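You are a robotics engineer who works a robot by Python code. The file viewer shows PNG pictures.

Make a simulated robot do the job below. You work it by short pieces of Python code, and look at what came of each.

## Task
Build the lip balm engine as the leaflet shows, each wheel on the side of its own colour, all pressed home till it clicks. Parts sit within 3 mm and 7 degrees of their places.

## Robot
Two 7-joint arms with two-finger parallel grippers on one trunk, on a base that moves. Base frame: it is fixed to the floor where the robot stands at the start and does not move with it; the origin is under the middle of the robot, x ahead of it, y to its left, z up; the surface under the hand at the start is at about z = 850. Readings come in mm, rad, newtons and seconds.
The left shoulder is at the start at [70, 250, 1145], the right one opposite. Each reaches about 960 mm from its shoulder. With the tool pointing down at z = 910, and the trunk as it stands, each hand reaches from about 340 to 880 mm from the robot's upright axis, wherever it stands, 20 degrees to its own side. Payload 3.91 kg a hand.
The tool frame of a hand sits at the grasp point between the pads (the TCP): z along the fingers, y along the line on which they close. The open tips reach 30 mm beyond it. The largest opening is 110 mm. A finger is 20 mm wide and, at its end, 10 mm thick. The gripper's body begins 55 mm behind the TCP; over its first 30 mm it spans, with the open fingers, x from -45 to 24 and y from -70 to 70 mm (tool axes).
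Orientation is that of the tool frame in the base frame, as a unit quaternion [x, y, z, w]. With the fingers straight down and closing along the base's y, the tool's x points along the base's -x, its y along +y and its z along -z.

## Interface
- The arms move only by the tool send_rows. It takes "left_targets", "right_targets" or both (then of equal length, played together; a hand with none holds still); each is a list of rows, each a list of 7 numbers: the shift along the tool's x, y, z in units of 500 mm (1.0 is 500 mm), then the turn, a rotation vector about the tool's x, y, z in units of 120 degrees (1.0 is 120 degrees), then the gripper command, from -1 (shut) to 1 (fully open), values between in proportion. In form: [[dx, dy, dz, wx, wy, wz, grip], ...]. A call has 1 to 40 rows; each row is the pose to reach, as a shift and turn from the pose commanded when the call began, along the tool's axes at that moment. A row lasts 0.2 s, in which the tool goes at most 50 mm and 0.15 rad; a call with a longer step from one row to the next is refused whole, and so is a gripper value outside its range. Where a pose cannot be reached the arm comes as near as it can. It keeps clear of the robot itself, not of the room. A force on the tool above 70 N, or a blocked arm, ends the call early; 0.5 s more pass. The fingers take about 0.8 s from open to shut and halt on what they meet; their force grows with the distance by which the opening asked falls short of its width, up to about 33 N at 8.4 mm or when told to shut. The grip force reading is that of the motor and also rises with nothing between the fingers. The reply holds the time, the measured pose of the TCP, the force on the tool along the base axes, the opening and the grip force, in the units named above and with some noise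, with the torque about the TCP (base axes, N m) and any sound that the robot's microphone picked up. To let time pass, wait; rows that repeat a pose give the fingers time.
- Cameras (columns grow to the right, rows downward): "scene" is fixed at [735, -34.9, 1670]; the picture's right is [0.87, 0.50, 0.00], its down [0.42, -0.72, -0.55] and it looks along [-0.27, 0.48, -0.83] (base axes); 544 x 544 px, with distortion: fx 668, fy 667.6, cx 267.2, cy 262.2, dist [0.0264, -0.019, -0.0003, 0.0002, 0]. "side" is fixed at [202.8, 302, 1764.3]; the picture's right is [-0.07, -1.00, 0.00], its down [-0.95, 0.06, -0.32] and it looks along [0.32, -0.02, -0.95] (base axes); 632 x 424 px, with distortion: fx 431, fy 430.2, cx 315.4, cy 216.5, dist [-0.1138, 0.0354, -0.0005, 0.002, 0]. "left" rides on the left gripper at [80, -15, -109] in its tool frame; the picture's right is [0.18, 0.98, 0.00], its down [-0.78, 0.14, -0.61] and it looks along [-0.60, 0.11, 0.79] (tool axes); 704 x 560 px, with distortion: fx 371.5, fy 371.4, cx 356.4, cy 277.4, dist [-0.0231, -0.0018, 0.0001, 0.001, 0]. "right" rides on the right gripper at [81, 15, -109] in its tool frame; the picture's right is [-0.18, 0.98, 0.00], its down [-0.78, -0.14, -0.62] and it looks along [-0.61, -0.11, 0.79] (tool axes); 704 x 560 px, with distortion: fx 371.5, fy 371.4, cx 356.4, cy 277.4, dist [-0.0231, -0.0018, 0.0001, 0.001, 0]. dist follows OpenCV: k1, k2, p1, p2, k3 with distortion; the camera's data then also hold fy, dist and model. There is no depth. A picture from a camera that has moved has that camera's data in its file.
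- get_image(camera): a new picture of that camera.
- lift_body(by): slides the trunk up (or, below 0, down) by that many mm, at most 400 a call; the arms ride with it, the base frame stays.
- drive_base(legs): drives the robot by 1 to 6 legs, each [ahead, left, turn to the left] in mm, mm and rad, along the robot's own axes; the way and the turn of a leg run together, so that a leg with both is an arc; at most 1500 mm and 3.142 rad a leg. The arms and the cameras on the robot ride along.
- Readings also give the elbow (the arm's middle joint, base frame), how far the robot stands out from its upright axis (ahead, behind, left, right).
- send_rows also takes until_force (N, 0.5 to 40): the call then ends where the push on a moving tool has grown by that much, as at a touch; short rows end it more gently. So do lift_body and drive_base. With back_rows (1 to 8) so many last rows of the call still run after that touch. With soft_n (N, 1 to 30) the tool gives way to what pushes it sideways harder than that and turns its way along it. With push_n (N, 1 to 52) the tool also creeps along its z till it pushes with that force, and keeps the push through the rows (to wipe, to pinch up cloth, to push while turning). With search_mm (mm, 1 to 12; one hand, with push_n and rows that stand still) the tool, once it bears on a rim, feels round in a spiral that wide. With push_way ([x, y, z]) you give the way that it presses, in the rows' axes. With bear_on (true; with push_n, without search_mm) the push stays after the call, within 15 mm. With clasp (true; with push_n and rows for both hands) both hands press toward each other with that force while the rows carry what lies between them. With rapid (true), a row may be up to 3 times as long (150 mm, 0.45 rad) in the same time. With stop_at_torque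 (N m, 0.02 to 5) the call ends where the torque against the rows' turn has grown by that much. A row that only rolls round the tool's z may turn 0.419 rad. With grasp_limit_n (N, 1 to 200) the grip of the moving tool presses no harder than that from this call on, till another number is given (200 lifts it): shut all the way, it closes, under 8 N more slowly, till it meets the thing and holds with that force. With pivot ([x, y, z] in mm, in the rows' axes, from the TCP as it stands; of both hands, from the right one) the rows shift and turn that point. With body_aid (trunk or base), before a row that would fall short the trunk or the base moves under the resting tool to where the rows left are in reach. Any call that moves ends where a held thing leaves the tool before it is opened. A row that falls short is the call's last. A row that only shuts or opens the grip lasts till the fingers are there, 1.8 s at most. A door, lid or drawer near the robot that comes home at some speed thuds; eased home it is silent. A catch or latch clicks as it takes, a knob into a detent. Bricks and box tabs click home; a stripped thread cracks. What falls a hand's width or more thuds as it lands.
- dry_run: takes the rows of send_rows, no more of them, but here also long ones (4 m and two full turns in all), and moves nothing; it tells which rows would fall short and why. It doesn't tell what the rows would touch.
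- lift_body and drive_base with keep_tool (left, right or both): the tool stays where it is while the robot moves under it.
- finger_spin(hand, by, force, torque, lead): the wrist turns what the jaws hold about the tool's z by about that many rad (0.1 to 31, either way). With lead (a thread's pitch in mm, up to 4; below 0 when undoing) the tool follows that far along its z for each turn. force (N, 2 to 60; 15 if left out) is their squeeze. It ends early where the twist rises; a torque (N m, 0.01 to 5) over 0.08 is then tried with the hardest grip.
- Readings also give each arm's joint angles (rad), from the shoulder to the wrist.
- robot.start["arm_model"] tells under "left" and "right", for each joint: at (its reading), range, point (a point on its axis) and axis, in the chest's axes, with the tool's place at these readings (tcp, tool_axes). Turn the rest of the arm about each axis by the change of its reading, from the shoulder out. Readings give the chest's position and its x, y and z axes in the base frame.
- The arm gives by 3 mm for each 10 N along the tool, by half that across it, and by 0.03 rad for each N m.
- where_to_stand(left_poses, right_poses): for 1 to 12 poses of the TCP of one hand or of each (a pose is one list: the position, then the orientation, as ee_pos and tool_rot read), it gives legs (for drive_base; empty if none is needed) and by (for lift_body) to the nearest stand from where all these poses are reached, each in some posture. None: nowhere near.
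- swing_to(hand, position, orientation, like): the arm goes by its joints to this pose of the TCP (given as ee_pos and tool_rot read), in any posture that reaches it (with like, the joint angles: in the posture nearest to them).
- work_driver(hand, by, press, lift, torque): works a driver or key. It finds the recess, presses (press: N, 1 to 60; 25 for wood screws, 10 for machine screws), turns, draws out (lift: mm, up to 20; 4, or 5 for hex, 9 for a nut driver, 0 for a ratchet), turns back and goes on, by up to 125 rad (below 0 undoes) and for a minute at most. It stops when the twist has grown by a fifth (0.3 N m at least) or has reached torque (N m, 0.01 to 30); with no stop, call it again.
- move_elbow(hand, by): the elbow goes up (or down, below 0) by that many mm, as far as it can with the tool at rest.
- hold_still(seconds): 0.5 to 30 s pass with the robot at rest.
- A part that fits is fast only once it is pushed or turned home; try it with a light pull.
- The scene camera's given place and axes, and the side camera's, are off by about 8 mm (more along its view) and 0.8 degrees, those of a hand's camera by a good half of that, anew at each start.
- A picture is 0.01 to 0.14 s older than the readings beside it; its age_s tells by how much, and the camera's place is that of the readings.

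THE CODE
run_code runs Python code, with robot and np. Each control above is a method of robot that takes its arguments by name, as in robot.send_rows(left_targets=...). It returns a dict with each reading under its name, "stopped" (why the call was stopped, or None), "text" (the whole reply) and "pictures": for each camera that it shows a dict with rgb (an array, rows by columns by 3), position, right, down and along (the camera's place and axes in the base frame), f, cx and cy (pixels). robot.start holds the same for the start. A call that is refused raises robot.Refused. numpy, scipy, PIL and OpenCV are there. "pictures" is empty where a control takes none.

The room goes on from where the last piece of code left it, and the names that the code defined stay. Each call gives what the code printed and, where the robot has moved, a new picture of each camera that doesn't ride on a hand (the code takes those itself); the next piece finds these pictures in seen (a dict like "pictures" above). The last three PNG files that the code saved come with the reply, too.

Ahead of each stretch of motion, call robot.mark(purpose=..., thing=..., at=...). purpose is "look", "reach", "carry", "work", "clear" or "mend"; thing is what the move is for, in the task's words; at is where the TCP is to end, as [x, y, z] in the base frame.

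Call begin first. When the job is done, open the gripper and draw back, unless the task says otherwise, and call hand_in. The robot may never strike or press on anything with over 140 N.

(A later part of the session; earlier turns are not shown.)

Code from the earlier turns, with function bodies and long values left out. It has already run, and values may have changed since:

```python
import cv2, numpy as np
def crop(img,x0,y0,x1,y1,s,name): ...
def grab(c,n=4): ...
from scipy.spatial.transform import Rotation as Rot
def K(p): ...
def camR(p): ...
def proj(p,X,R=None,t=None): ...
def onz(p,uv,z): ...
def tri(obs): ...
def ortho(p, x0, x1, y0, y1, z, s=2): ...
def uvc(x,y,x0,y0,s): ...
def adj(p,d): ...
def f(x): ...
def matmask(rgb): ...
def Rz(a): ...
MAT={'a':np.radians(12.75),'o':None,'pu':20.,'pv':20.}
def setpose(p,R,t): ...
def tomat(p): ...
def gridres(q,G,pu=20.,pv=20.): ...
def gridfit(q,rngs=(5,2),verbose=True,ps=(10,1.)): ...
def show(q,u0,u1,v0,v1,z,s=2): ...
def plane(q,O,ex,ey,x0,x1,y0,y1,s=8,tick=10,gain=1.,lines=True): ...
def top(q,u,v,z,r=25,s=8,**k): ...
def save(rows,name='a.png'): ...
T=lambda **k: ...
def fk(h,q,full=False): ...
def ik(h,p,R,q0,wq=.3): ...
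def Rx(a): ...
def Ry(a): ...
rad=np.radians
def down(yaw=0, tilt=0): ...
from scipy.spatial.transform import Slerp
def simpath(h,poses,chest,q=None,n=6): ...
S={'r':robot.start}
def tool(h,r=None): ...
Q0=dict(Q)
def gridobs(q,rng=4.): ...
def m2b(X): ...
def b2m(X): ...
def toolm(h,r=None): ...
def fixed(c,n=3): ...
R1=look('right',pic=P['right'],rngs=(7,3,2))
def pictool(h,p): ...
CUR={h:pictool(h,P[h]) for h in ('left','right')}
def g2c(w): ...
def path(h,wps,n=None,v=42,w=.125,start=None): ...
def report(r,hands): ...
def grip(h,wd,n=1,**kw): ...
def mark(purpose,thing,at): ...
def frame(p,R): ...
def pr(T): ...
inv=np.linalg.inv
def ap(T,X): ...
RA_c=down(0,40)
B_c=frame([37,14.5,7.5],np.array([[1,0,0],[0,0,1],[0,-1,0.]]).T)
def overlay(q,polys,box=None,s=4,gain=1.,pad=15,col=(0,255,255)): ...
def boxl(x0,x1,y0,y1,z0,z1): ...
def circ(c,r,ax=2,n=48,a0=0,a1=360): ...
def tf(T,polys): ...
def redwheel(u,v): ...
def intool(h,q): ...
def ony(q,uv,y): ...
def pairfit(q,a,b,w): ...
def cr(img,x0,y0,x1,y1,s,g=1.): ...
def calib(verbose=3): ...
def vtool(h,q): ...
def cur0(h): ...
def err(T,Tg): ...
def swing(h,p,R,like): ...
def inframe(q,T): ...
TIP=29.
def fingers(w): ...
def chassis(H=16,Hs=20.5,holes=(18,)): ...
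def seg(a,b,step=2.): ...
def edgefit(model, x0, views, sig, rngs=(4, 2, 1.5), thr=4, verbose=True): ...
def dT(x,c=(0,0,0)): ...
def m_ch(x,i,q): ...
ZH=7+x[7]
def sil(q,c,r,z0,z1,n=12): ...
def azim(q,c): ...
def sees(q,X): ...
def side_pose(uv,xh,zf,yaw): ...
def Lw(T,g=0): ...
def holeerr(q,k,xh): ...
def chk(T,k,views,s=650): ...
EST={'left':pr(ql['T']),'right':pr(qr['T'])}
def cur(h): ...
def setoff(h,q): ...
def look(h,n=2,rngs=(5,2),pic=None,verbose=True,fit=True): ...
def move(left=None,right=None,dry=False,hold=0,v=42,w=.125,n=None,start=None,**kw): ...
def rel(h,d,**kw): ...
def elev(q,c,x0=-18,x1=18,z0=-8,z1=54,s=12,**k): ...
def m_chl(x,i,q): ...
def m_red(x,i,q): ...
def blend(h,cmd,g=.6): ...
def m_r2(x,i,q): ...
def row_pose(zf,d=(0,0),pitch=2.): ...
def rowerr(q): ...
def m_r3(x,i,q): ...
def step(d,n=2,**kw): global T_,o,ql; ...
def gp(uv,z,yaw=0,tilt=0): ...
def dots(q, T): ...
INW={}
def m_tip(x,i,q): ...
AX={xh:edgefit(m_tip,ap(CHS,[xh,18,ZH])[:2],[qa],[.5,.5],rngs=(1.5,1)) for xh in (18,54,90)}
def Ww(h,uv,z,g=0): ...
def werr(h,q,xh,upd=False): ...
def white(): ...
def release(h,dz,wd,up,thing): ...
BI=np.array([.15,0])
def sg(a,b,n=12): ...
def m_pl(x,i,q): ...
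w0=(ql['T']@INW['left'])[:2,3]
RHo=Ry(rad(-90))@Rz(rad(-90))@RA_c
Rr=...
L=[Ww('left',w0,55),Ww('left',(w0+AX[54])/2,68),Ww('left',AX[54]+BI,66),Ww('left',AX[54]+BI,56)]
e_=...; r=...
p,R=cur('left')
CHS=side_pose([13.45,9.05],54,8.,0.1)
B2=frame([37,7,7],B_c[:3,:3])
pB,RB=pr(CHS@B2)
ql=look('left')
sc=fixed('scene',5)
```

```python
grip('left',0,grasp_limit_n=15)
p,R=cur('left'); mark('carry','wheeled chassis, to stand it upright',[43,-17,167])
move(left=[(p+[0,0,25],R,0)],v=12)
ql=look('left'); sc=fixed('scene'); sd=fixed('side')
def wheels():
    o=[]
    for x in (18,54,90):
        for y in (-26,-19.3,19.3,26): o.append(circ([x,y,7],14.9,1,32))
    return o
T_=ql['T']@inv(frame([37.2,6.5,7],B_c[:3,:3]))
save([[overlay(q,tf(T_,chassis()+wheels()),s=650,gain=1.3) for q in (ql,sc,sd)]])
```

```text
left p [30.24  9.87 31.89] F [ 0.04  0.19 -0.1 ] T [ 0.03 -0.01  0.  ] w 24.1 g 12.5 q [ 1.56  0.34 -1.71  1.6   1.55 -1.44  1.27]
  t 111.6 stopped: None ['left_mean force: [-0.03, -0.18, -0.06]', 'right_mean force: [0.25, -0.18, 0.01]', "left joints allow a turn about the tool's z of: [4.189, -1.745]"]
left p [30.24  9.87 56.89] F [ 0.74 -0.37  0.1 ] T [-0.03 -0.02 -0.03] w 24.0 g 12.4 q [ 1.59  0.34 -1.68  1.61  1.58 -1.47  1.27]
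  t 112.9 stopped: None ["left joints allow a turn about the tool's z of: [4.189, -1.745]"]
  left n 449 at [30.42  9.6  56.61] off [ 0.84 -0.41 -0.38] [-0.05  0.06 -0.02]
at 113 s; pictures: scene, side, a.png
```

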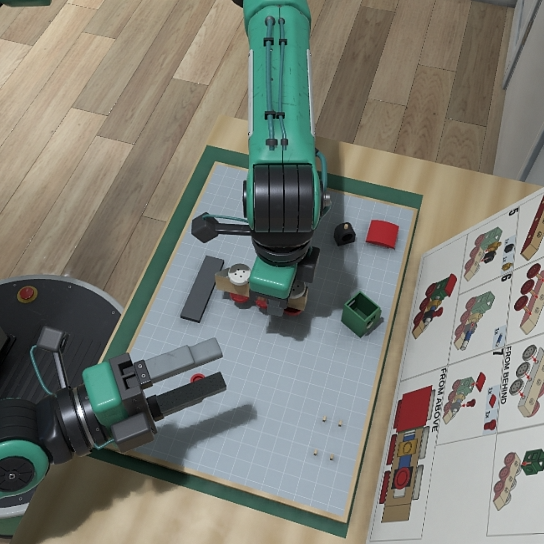

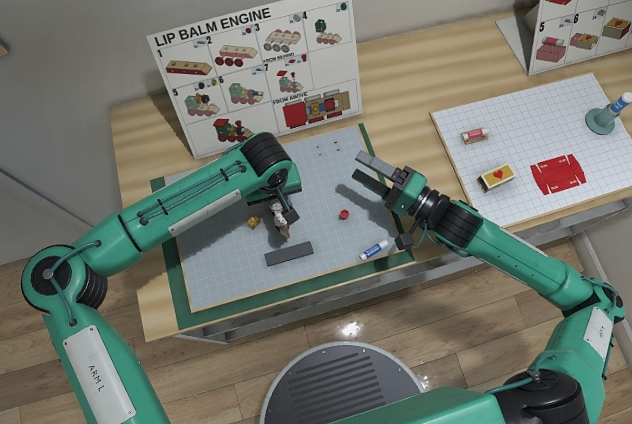

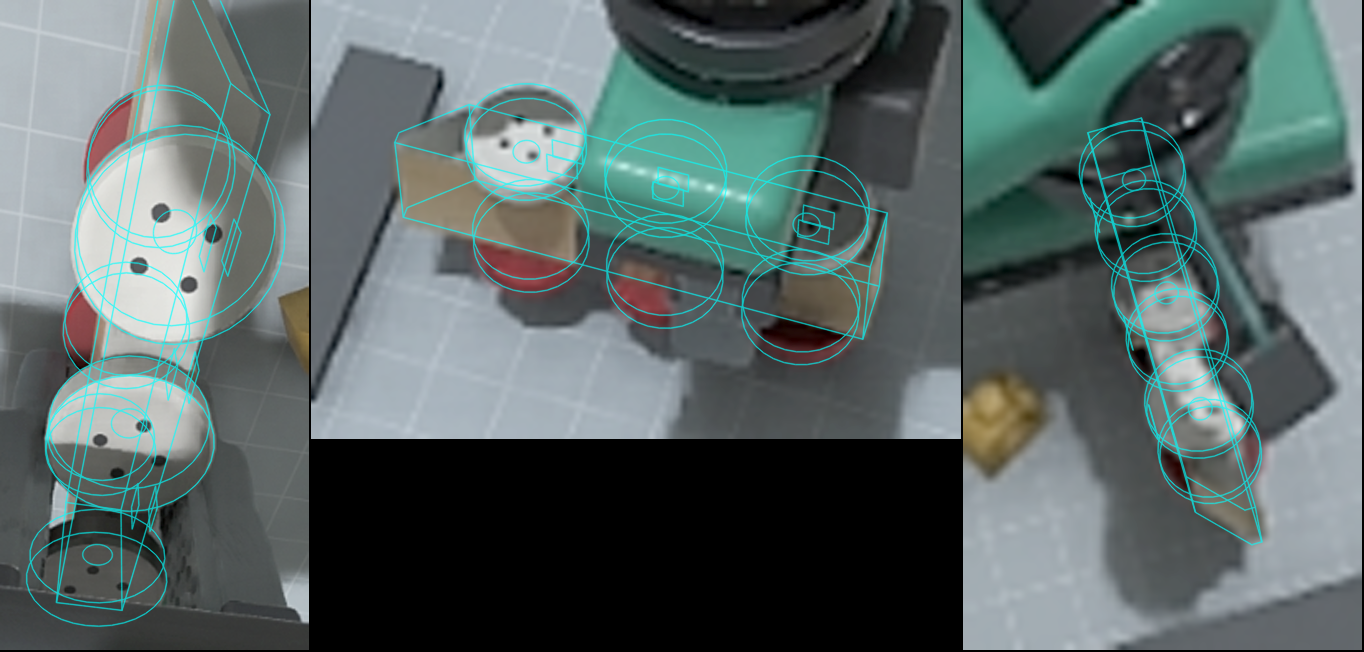

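```python
INL=inv(frame([37.0,6.5,7.2],B_c[:3,:3]))
CHH=frame([60,20,160],Ry(rad(-90))@Rz(rad(-90)))
A2=frame(np.array([68.5,0,2.8])-TIP*RA_c[:,2]+RA_c[:,0],RA_c)
pH,RH=pr(CHH@A2)
L=[Lw(CHH)]; Rr=[(pH-62*RH[:,2],RH,74)]
r=move(left=L,right=Rr,dry=True)
if 'every row' in r['text']:
    move(left=L,right=Rr)
    ql=look('left'); qr=look('right'); sc=fixed('scene'); T_=ql['T']@INL
    pH,RH=pr(T_@A2); move(right=[(pH,RH,70)],dry=True)
    save([[overlay(q,tf(T_,chassis()+wheels()),s=800,gain=1.3) for q in (ql,qr,sc)]])
```

```text
15 every row is in reach
left p [ 52.8 -17.  166.5] F [ 0.25 -0.26 -1.4 ] T [0.01 0.01 0.02] w 24.0 g 12.3 q [ 1.75  0.26 -1.62  1.47  1.74 -1.58  2.78]
right p [ -13.15 -106.23  160.  ] F [-0.17  0.14 -0.6 ] T [-0.01  0.01 -0.  ] w 72.2 g 0.2 q [ 0.3   0.54 -0.46  2.31 -2.68  0.65 -1.32]
  t 116.8 stopped: None ["left joints allow a turn about the tool's z of: [5.76, -0.175]", "right joints allow a turn about the tool's z of: [2.094, -1.92]"]
  left n 401 at [ 53.7  -18.98 166.74] off [ 1.21 -0.45  0.45] [-0.07 -0.08  0.01]
  right n 356 at [ -10.87 -104.99  161.66] off [-0.57  1.36 -0.4 ] [0.02 0.04 0.22]
4 every row is in reach
at 117 s; pictures: scene, side, a.png
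```

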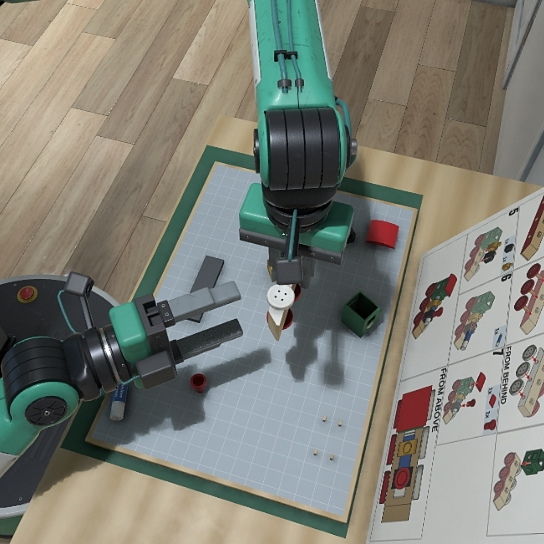

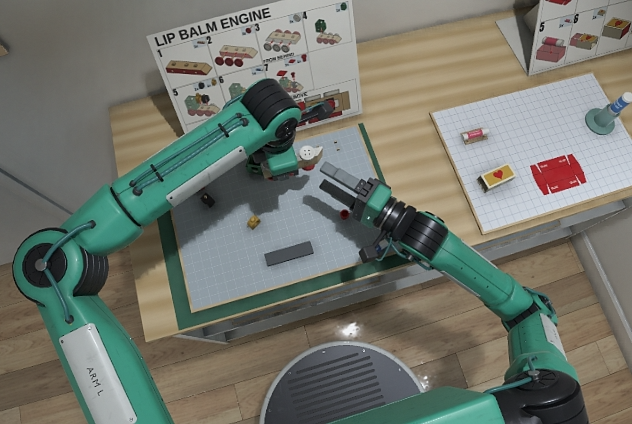

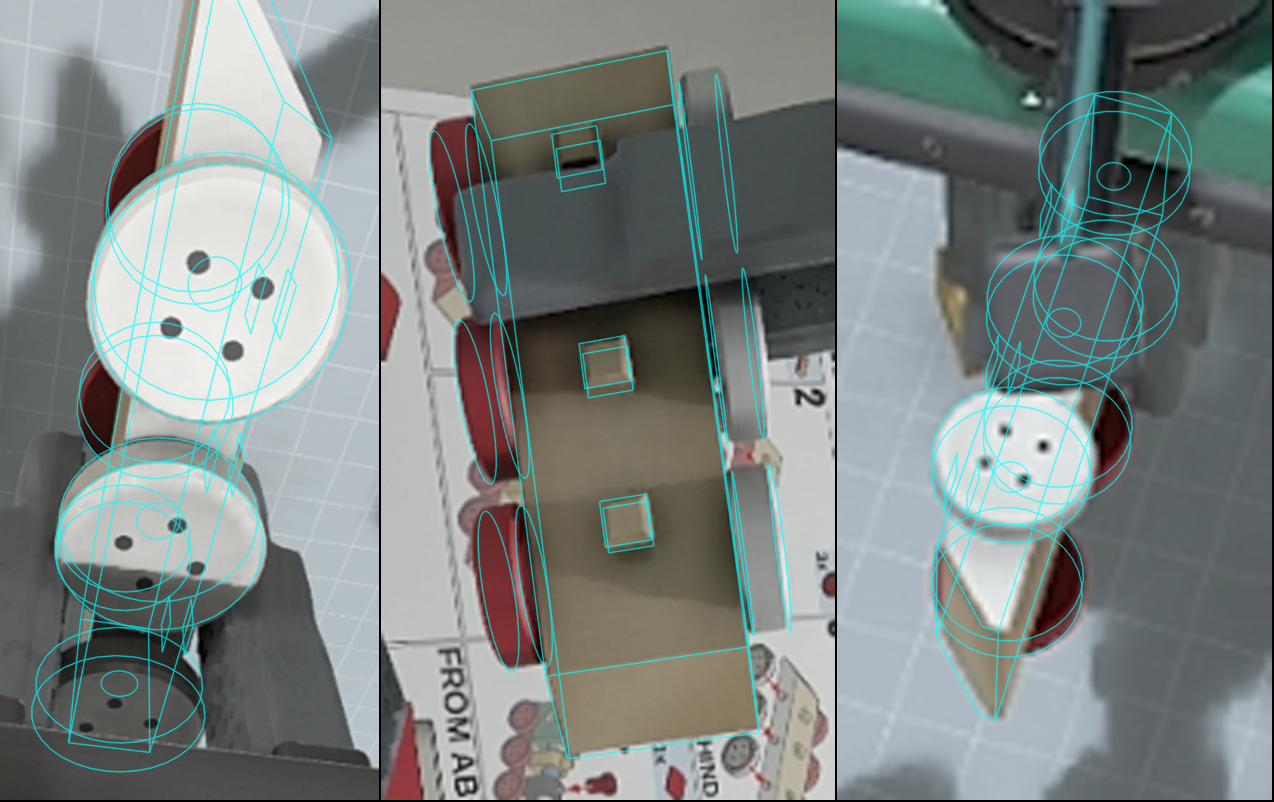

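```python
A2[1,3]=.6; pH,RH=pr(T_@A2)
mark('reach','wheeled chassis, to take it over',pH)
move(right=[(pH,RH,68)],v=20)
ql=look('left'); qr=look('right'); T_=ql['T']@INL; e_=err(qr['T'],T_@A2); print(e_)
if abs(e_[2])<1.3 and np.linalg.norm(e_[:2])<3:
    grip('right',0,grasp_limit_n=200)
    ql=look('left'); qr=look('right'); T_=ql['T']@INL
save([[overlay(q,tf(T_,chassis()+wheels()),s=800,gain=1.3,pad=40) for q in (ql,qr)]])
```

```text
right p [ 35.23 -68.33 160.74] F [ 1.18  0.65 -0.6 ] T [-0.01 -0.03  0.  ] w 69.2 g 0.1 q [ 0.41  0.43 -0.53  2.17 -2.71  0.66 -1.34]
  t 118.3 stopped: None ["right joints allow a turn about the tool's z of: [1.745, -1.92]"]
  left n 279 at [ 53.61 -18.82 166.85] off [ 1.15 -0.49  0.56] [-0.09 -0.08  0.02]
  right n 240 at [ 34.67 -67.94 160.45] off [-0.46  0.61 -1.73] [ 0.04 -0.02  0.11]
[-0.46  0.23 -0.42  0.19 -0.11  0.05]
right p [ 34.67 -67.94 160.45] F [-1.23 -0.44 -0.8 ] T [ 0.12 -0.06 -0.01] w 52.6 g 33.1 q [ 0.41  0.42 -0.53  2.17 -2.71  0.66 -1.34]
  t 123.4 stopped: None ['left_mean force: [-0.29, 0.49, -0.87]', 'right_mean force: [0.4, -0.5, 0.28]', "right joints allow a turn about the tool's z of: [1.745, -1.92]"]
  left n 282 at [ 53.57 -18.45 166.48] off [ 1.19 -0.49  0.55] [-0.08 -0.09  0.02]
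  right n 250 at [ 34.54 -67.29 160.64] off [ 0.96  0.48 -1.81] [ 0.09 -0.01  0.12]
at 125 s; pictures: scene, side, a.png
```

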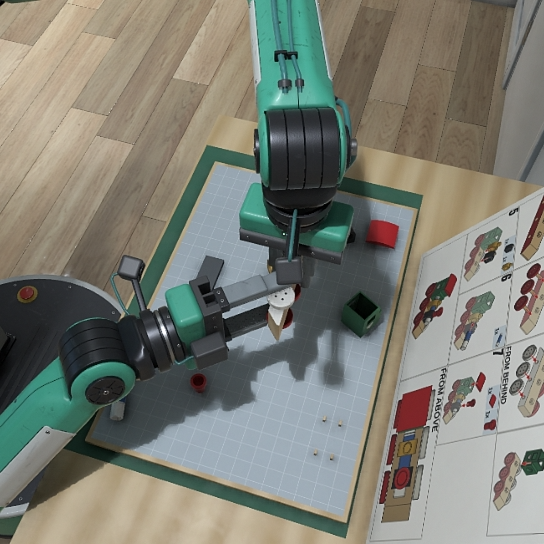

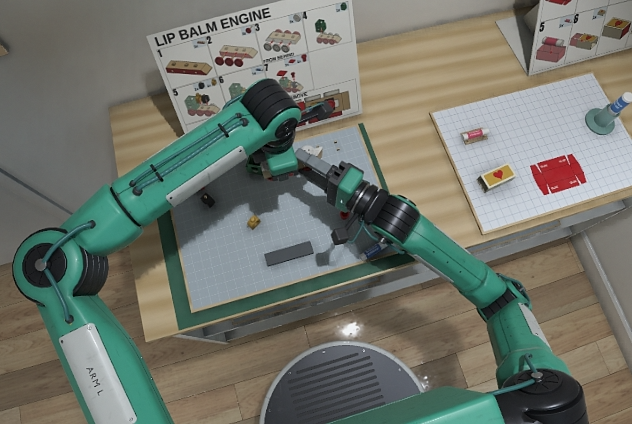

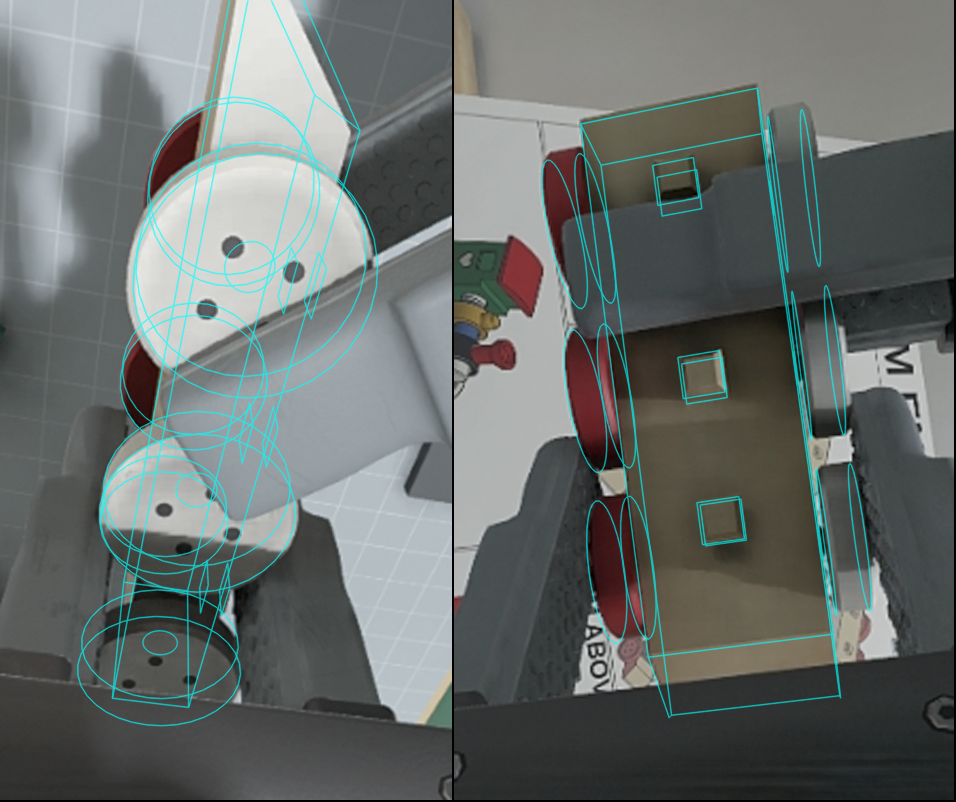

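```python
p,R=cur('left'); mark('clear','wheeled chassis',p+[0,0,70])
grip('left',48,grasp_limit_n=200)
move(left=[(p+[0,0,70],R,52)],v=25)
ql=look('left'); qr=look('right',3); sc=fixed('scene')
def m_ch2(x,i,q):
    H=16;W=18
    if i==0: o=[sg([3,-W,H],[105,-W,H],40),sg([3,W,H],[105,W,H],40),sg([0,-16,H],[0,16,H],20),sg([108,-16,H],[108,16,H],20)]
    if i==1: o=[sg([106,W,0],[120,W,0]),sg([108.5,W,15.6],[121,W,4])]+[circ([xh,25.8+x[6],7],14.9,1,30) for xh in (18,)]
    if i==2: o=[sg([0,-15,0],[0,15,0]),sg([122,-15,0],[122,15,0]),sg([3,-W,0],[120,-W,0],30),circ([18,25.8+x[6],7],14.9,1,30)]
    return tf(T_@dT(x,(54,0,7)),o)
x=edgefit(m_ch2,np.zeros(7),[qr,ql,sc],[1,1,1,.5,1,.5,.5],rngs=(3,2,1.5))
T_=T_@dT(x,(54,0,7)); INR=inv(qr['T'])@T_; print(err(inv(INR),A2))
CAB=frame([141.5,25.8,0],Rz(rad(60.6)))
def cab(H=45): return boxl(-15,15,-18,18,0,H)+boxl(15,21,-18,18,0,32)
save([[overlay(q,tf(T_,chassis()+wheels()),s=600,gain=1.3) for q in (ql,qr,sc)],[overlay(q,tf(CAB,cab()),s=450,gain=1.5) for q in (ql,qr,Q0['scene'])]])
```

```text
left p [ 53.57 -18.45 166.48] F [-0.13  0.34 -0.3 ] T [-0.   -0.01  0.  ] w 47.6 g 0.1 q [ 1.75  0.26 -1.62  1.48  1.74 -1.58  2.78]
  t 125.8 stopped: None ['left_mean force: [0.21, -0.47, -0.13]', 'right_mean force: [0.17, 0.08, 0.2]', "left joints allow a turn about the tool's z of: [5.76, -0.175]"]
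left p [ 53.57 -18.45 236.48] F [-0.53 -0.08 -0.4 ] T [ 0.    0.02 -0.  ] w 52.0 g 0.0 q [ 1.84  0.25 -1.57  1.42  1.82 -1.67  2.76]
  t 127.3 stopped: None ["left joints allow a turn about the tool's z of: [5.76, -0.175]"]
  left n 420 at [ 54.   -18.32 236.43] off [2.13 1.06 0.12] [-0.06 -0.03  0.07]
  right n 257 at [ 34.54 -67.3  160.54] off [ 0.97  0.48 -1.86] [ 0.09 -0.01  0.12]
fit [-0.6  -0.01 -0.23  0.1   0.93  0.1  -0.94] [(114, 0.16), (47, 0.14), (62, 0.23)]
[-0.22  0.09  1.29 -0.04 -0.9  -0.26]
at 131 s; pictures: scene, side, a.png
```

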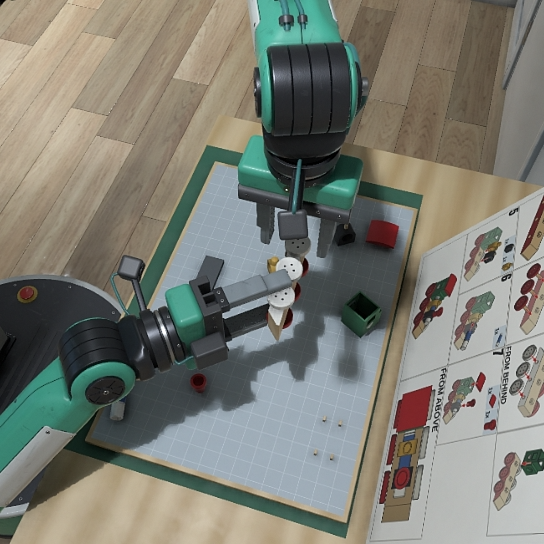

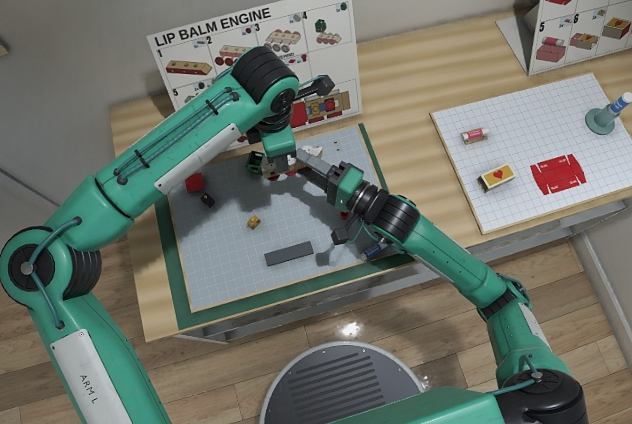

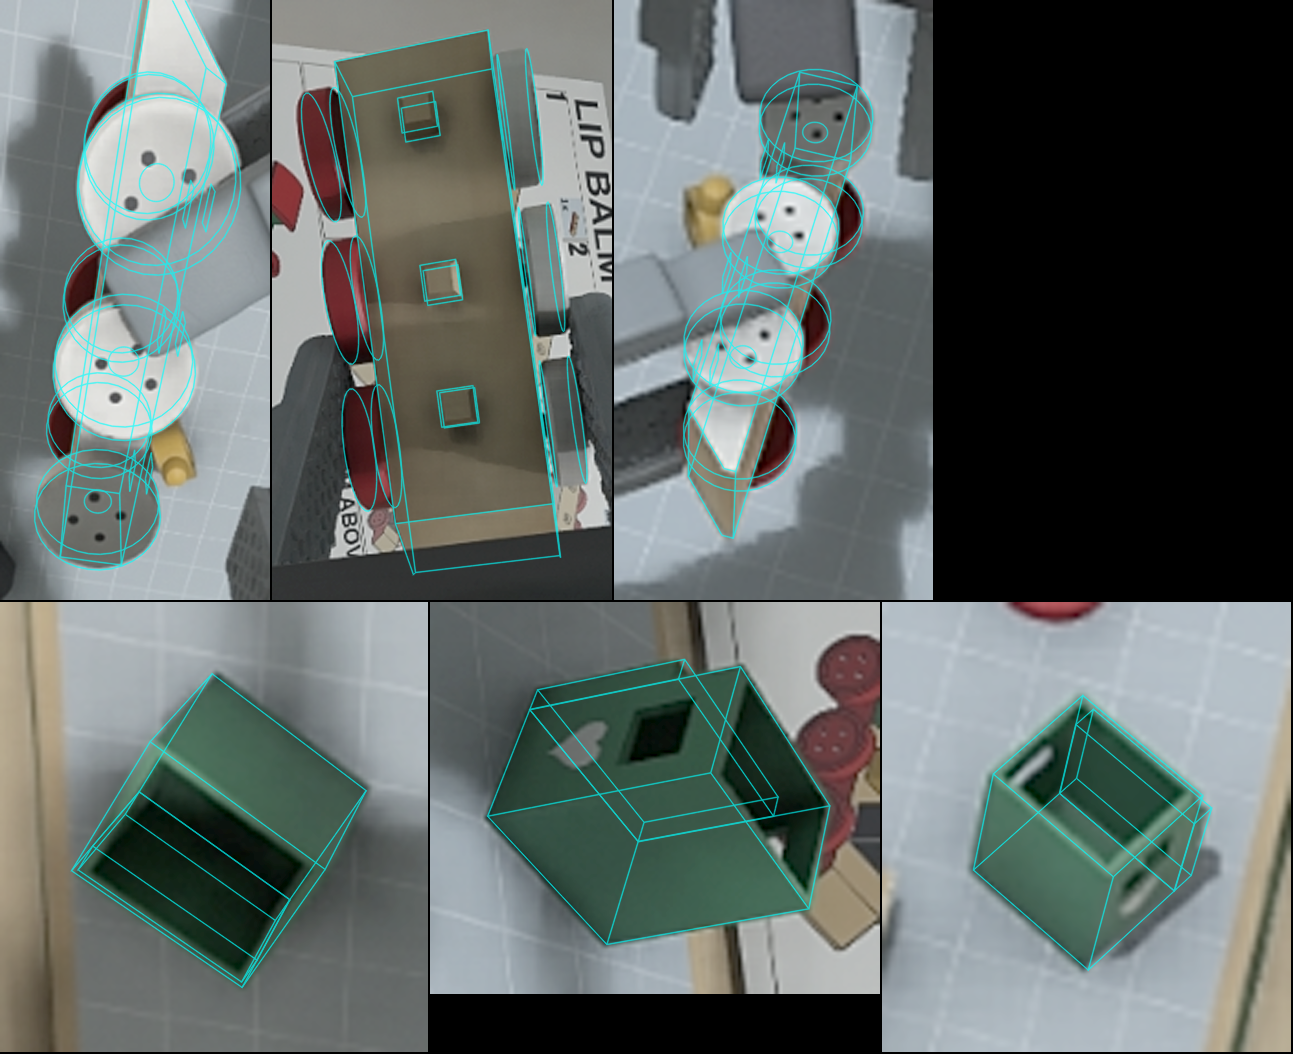

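```python
ENG=frame([-79.7,68.5,8.0],Rz(rad(-90)))
def up(T,dz): T=T.copy(); T[2,3]+=dz; return T
def Rw(T,g=0): return (*pr(T@inv(INR)),g)
def m_cab(x,i,q,T=None):
    T=(CAB if T is None else T)@dT([x[0],x[1],0,0,0,x[2]]); H=45+x[3]; a=15+x[4]; b=18+x[5]
    c=ap(inv(T),q['position'])
    o=[]
    if c[0]>-15: o.append(sg([-a,-16,H],[-a,16,H]))
    else: o.append(sg([-a,-16,0],[-a,16,0]))
    if c[0]<-80: o.append(sg([a,-16,H],[a,16,H]))
    for s in (-1,1):
        z=0 if c[1]*s>18 else H; o.append(sg([-13,s*b,z],[13,s*b,z]))
        if (c[1]*s>18)!=(c[0]<-15): o.append(sg([-a,s*b,3],[-a,s*b,42]))
    return tf(T,o)
xc=edgefit(m_cab,np.zeros(6),[ql,qr,Q0['scene'],Q0['right'],R1],[1,1,2,1,.5,.5],rngs=(2,1.5))
CAB=CAB@dT([xc[0],xc[1],0,0,0,xc[2]]); yawc=np.degrees(np.arctan2(CAB[1,0],CAB[0,0])); print(CAB[:2,3],yawc)
L=[(*gp(CAB[:2,3]+[-10,-5],215,yawc+10),56),(*gp(CAB[:2,3],84,yawc),56)]
Rr=[Rw(up(ENG,40)),Rw(up(ENG,12))]
r=move(left=L,right=Rr,dry=True,v=25)
if 'every row' in r['text']:
    mark('carry','wheeled chassis, upright onto the stand',Rw(ENG)[0])
    move(left=L,right=Rr,v=25)
    ql=look('left'); qr=look('right',3); sc=fixed('scene'); T_=qr['T']@INR
    x=edgefit(m_ch2,np.zeros(7),[qr],[.5,.5,.5,.3,.7,.5,.5],rngs=(3,2,1.5)); T_=T_@dT(x,(54,0,7)); INR=inv(qr['T'])@T_
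    print(err(T_,ENG))
    save([[overlay(qr,tf(T_,chassis()+wheels()),s=700,gain=1.3,pad=40),overlay(ql,tf(CAB,cab()),s=600,gain=1.5,pad=60)]])
```

```text
fit [-1.33  0.54  0.17 -0.51 -0.17  0.03] [(64, 0.1), (53, 0.11), (54, 0.13), (58, 0.14), (60, 0.18)]
[140.38  24.91] 60.77255120346741
16 every row is in reach
left p [136.96  26.88  98.97] F [-0.04 -0.19  0.  ] T [ 0.01 -0.   -0.02] w 54.9 g 0.0 q [ 1.62  0.24 -1.65  1.2   1.64 -1.52  2.03]
right p [-81.13 -17.39  65.8 ] F [-0.32  0.38 -0.8 ] T [-0.01  0.   -0.01] w 52.6 g 32.4 q [ 0.62  0.31 -0.62  2.07 -1.99  1.69 -0.42]
  t 136.2 stopped: stopped in row 16 (right hand): the arm was blocked (forearm on something outside); the commanded pose is now the measured one ["left joints allow a turn about the tool's z of: [4.887, -0.873]", "right joints allow a turn about the tool's z of: [3.491, -2.618]", 'the right forearm leant on something, up to 40 N', 'hardest press of base, trunk or arm so far: 34 N', 'stops so far: 1', 'stopped in row 16 (right hand): the arm was blocked (forearm on something outside); the commanded pose is now the measured one']
  left n 402 at [137.31  25.61  96.42] off [ 0.69  0.59 -1.29] [-0.04 -0.12  0.01]
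  right n 228 at [-80.3  -16.71  64.45] off [0.17 0.09 0.26] [ 0.16 -0.03  0.07]
fit [ 0.05  0.01 -0.13 -0.23 -1.64  0.03  0.  ] [(120, 0.13)]
[-1.49  0.49 27.3  -1.99  0.31  0.1 ]
at 139 s; hardest press of base, trunk or arm so far: 34 N; pictures: scene, side, a.png
```

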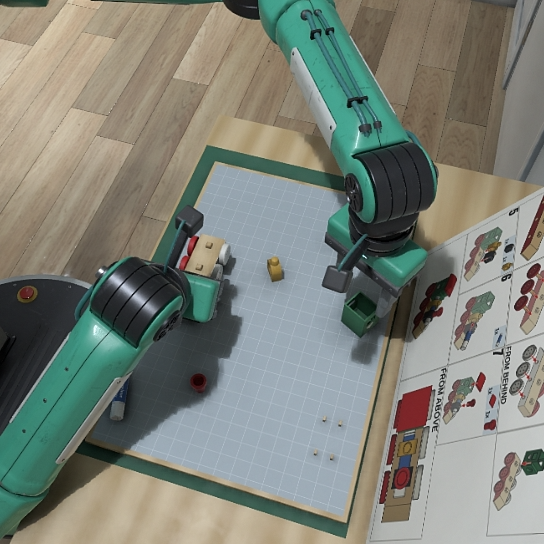

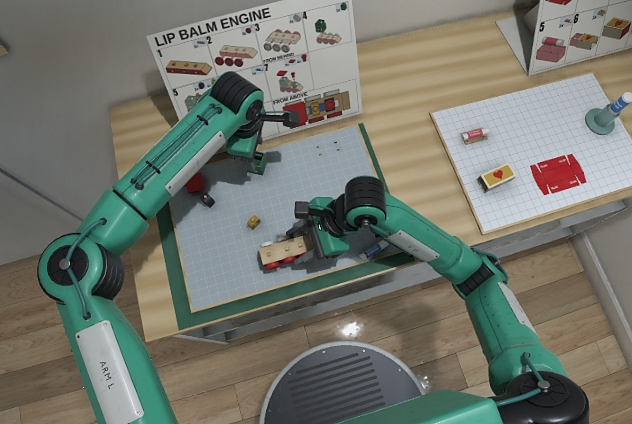

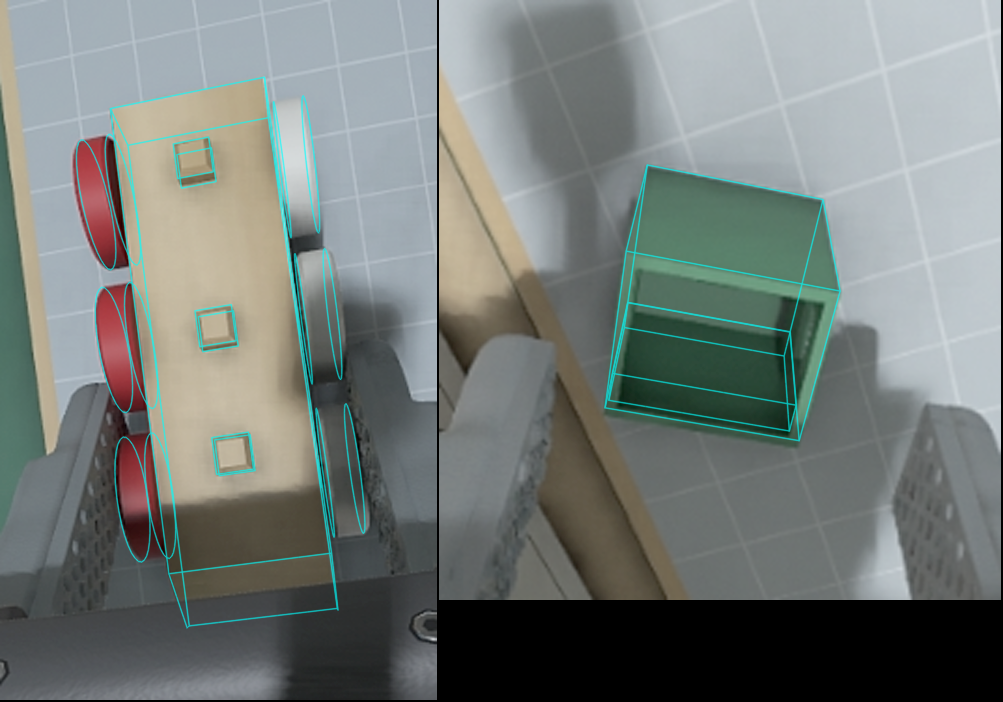

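```python
r=S['r']; print(r['text'])
def armpts(h,r=None):
    r=r or S['r']; pts=fk(h,r[h+'_joint angles'],1)[2]; return b2m(np.array(r['chest position'])+pts@np.array(r['chest axes']))
print(b2m(r['right_elbow']),armpts('right'),b2m(r['left_elbow']))
sd=fixed('side')
save([[cr(sd['rgb'],330,60,632,340,3),cr(Q0['side']['rgb'],330,60,632,340,3)]])
```

```text
t: 136.2
left_ee_pos: [627.3, 411.4, 956.7]
left_tool_rot: [-0.605, 0.796, -0.003, 0.0]
left_ft_force: [0.0, -0.2, 0.0]
left_wrist_torque: [0.01, 0.0, -0.02]
left_width: 54.9
left_grasp_force: 0.0
left_joint angles: [1.625, 0.244, -1.649, 1.203, 1.644, -1.525, 2.028]
left_elbow: [336.6, 641.6, 1158.2]
right_ee_pos: [424.3, 319.4, 923.5]
right_tool_rot: [0.59, 0.737, 0.206, -0.26]
right_ft_force: [-0.4, 0.3, -0.8]
right_wrist_torque: [-0.01, 0.0, -0.01]
right_width: 52.6
right_grasp_force: 32.4
right_joint angles: [0.623, 0.314, -0.623, 2.07, -1.986, 1.686, -0.419]
right_elbow: [340.7, -64.8, 840.6]
left joints allow a turn about the tool's z of: [4.887, -0.873]
right joints allow a turn about the tool's z of: [3.491, -2.618]
the right forearm leant on something, up to 40 N
trunk travel left (down, up): [-576.0, 364.0]
robot x, y, heading: [-41.9, 218.9, 0.227]
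stands out: [754.0, 290.0, 405.0, 439.0]
chest position: [-40.3, 222.6, 1141.1]
chest axes: [[0.9751, 0.2219, -0.0006], [-0.2219, 0.9751, -0.002], [0.0001, 0.0021, 1.0]]
hardest press of base, trunk or arm so far: 34 N
stops so far: 1
stopped in row 16 (right hand): the arm was blocked (forearm on something outside); the commanded pose is now the measured one
[-248.18 -372.69  -16.95] [[-488.9  -184.69  283.57]
 [-489.05 -260.18  283.55]
 [-422.38 -297.25  191.22]
 [-251.46 -372.8   -17.78]
 [-186.55 -297.92   49.62]
 [ -84.9  -138.53  215.1 ]
 [ -84.84 -104.08  172.33]] [-94.65 315.79 300.11]
at 142 s; hardest press of base, trunk or arm so far: 34 N; pictures: a.png
```

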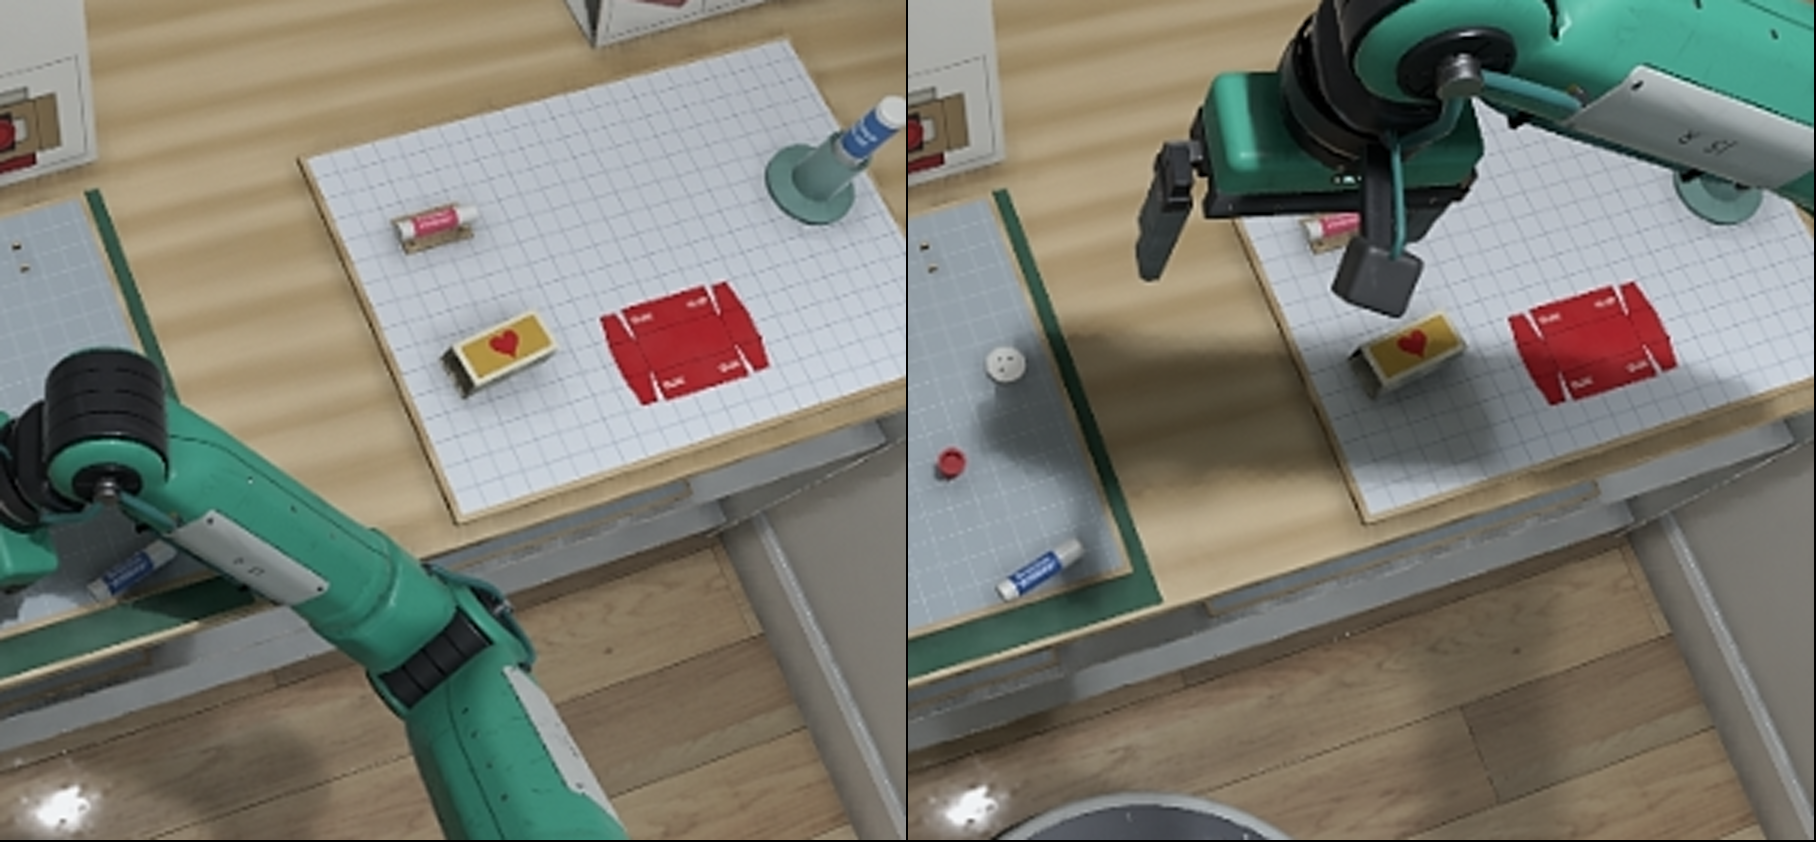

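```python
def report(r,hands):
    S['r']=r
    for h in ('left','right'): CUR[h]=tool(h,r)
    for h in hands:
        p,R=cur0(h); print(h,'p',p,'F',np.array(r[h+'_ft_force'])@MAT['R'],'T',np.array(r[h+'_wrist_torque'])@MAT['R'],'w',r[h+'_width'],'g',r[h+'_grasp_force'],'q',np.array(r[h+'_joint angles']),'elbow',b2m(r[h+'_elbow']).round())
    known=('t:','left_ee','left_tool','left_ft_force:','left_wrist_torque:','left_width','left_grasp','left_joint','left_elbow','right_ee','right_tool','right_ft_force:','right_wrist_torque:','right_width','right_grasp','right_joint','right_elbow','trunk travel','robot x','stands out','chest','left joints allow','right joints allow','stopped in')
    ex=[l for l in r['text'].split('\n') if not l.startswith(known)]
    print('  t',r['t'],'stopped:',r['stopped'],ex)
mark('mend','right forearm, clear of the table edge',cur('right')[0]+[0,0,80])
r=robot.lift_body(by=80); report(r,['left','right'])
if not r['stopped'] and 'leant' not in r['text']:
    r=robot.move_elbow(hand='right',by=220); report(r,['right'])
ql=look('left'); qr=look('right')
```

```text
left p [138.78  25.04 177.26] F [-0.11  0.85 -0.2 ] T [ 0.   -0.   -0.04] w 54.9 g 0.1 q [ 1.62  0.25 -1.65  1.21  1.64 -1.53  2.03] elbow [-93. 316. 382.]
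right p [-80.34 -20.12 143.39] F [ 0.33  0.54 -0.4 ] T [-0.04 -0.   -0.03] w 52.6 g 33.2 q [ 0.62  0.31 -0.62  2.08 -1.99  1.69 -0.41] elbow [-248. -373.   61.]
  t 143.4 stopped: None ['the right forearm leant on something, up to 33 N', 'hardest press of base, trunk or arm so far: 34 N', 'stops so far: 1']
  left n 526 at [139.76  23.41 175.15] off [ 1.86  0.34 -0.25] [-0.03  0.01  0.1 ]
  right n 437 at [-78.09 -18.38 143.24] off [ 0.81 -1.17 -0.6 ] [ 0.1   0.02 -0.02]
at 145 s; hardest press of base, trunk or arm so far: 34 N; pictures: scene, side
```

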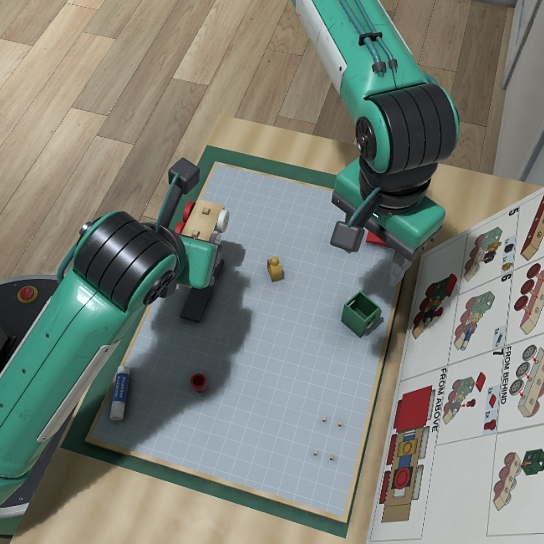

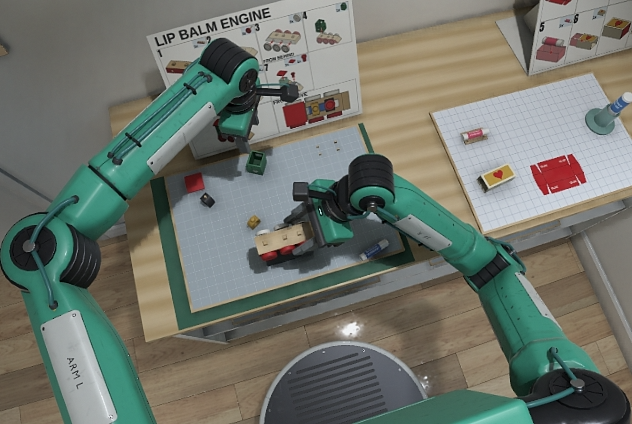

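```python
r=robot.move_elbow(hand='right',by=220); report(r,['right'])
ql=look('left'); qr=look('right')
if not r['stopped'] and 'leant' not in r['text'] and b2m(r['right_elbow'])[2]>200:
    L=[(*gp(CAB[:2,3],82,yawc),56)]; Rr=[Rw(up(ENG,12))]
    r=move(left=L,right=Rr,dry=True,v=22)
    if 'every row' in r['text']:
        mark('carry','wheeled chassis, upright onto the stand',Rw(ENG)[0])
        move(left=L,right=Rr,v=22)
        ql=look('left'); qr=look('right',3); sc=fixed('scene'); T_=qr['T']@INR
        x=edgefit(m_ch2,np.zeros(7),[qr],[.5,.5,.5,.3,.7,.5,.5],rngs=(3,2,1.5)); T_=T_@dT(x,(54,0,7)); INR=inv(qr['T'])@T_
        print(err(T_,ENG))
        save([[overlay(qr,tf(T_,chassis()+wheels()),s=600,gain=1.3,pad=40),overlay(ql,tf(CAB,cab()),s=500,gain=1.5,pad=60),overlay(sc,tf(T_,chassis()+wheels()),s=500,gain=1.3)]])
```

```text
right p [-79.2  -20.08 143.19] F [ 0.46  0.2  -0.4 ] T [-0.03 -0.03 -0.02] w 52.6 g 33.2 q [ 1.31  0.68 -1.47  2.08 -1.63  0.95 -0.23] elbow [-174. -498.  284.]
  t 148.9 stopped: None ['hardest press of base, trunk or arm so far: 34 N', 'stops so far: 1']
  left n 535 at [139.16  23.17 175.61] off [1.18 0.48 0.18] [-0.02 -0.03  0.08]
  right n 417 at [-78.06 -18.86 143.22] off [ 0.75 -1.26 -0.62] [ 0.11  0.03 -0.02]
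7 every row is in reach
left p [138.4   25.12  82.9 ] F [-0.38  0.6   0.7 ] T [-0.02  0.01 -0.  ] w 54.9 g 0.1 q [ 1.51  0.23 -1.71  1.18  1.57 -1.41  2.02] elbow [-93. 309. 333.]
right p [-80.66 -19.34  47.03] F [-0.61  0.04 -0.2 ] T [-0.03  0.01 -0.  ] w 52.6 g 32.6 q [ 1.15  0.68 -1.55  2.   -1.77  0.8  -0.33] elbow [-190. -497.  230.]
  t 153.7 stopped: None ['hardest press of base, trunk or arm so far: 34 N', 'stops so far: 1']
  left n 366 at [138.93  23.81  81.37] off [1.45 0.6  0.08] [-0.07 -0.09 -0.02]
  right n 194 at [-79.94 -18.36  46.49] off [-0.01  0.84  0.11] [ 0.16 -0.03  0.13]
fit [-0.1   0.    0.   -0.04 -0.09 -0.04  0.  ] [(120, 0.12)]
[-0.89 -0.06 12.44  0.03 -0.12  0.08]
at 157 s; hardest press of base, trunk or arm so far: 34 N; pictures: scene, side, a.png
```

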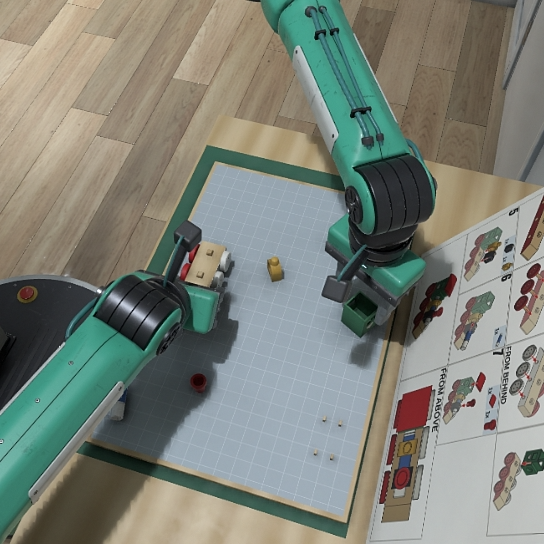

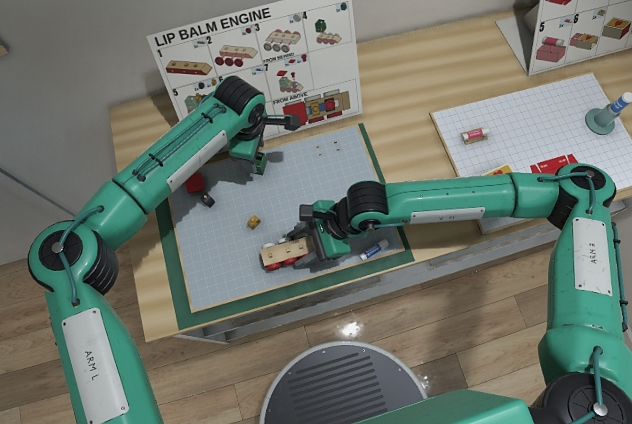

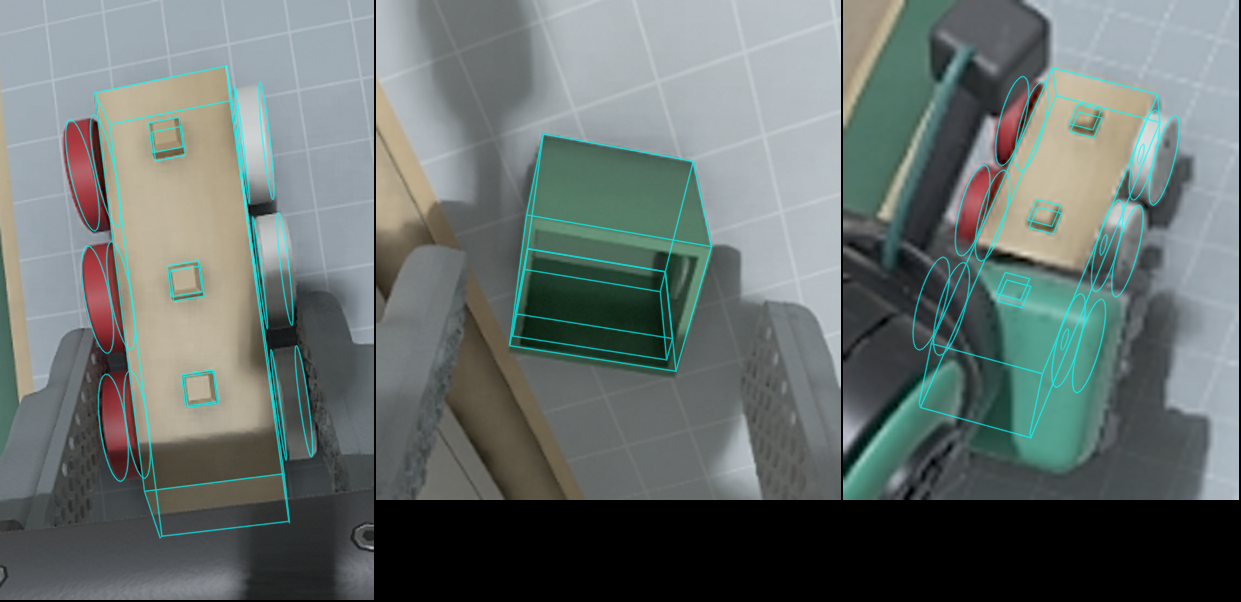

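```python
r=move(right=[Rw(up(ENG,5)),Rw(up(ENG,-1.2))],v=3,until_force=5,hold=2)
qr=look('right'); T_=qr['T']@INR
x=edgefit(m_ch2,np.zeros(7),[qr],[.5,.5,.5,.3,.7,.5,.5],rngs=(3,2,1.5)); T_=T_@dT(x,(54,0,7)); print(err(T_,ENG))
```

```text
right p [-80.28 -19.94  36.05] F [ 0.26 -0.67  0.8 ] T [-0.05 -0.04  0.02] w 52.6 g 32.8 q [ 1.13  0.68 -1.55  1.98 -1.77  0.79 -0.35] elbow [-192. -494.  223.]
  t 160.9 stopped: stopped in row 9 (right hand): the force on the tool changed by as much as was asked; the commanded pose now lies on the row's line, as far along as the tool got ['left_mean force: [-0.33, 0.51, -0.12]', 'right_mean force: [-0.38, -1.85, 4.16]', 'hardest press of base, trunk or arm so far: 34 N', 'stops so far: 1']
  right n 172 at [-79.18 -18.5   34.45] off [ 0.27  0.87 -0.54] [0.1  0.06 0.1 ]
fit [ 0.01  0.02  0.   -0.    0.18 -0.01  0.  ] [(120, 0.11)]
[-0.12 -0.19  0.55  0.2  -0.09  0.07]
at 161 s; hardest press of base, trunk or arm so far: 34 N; pictures: scene, side
```

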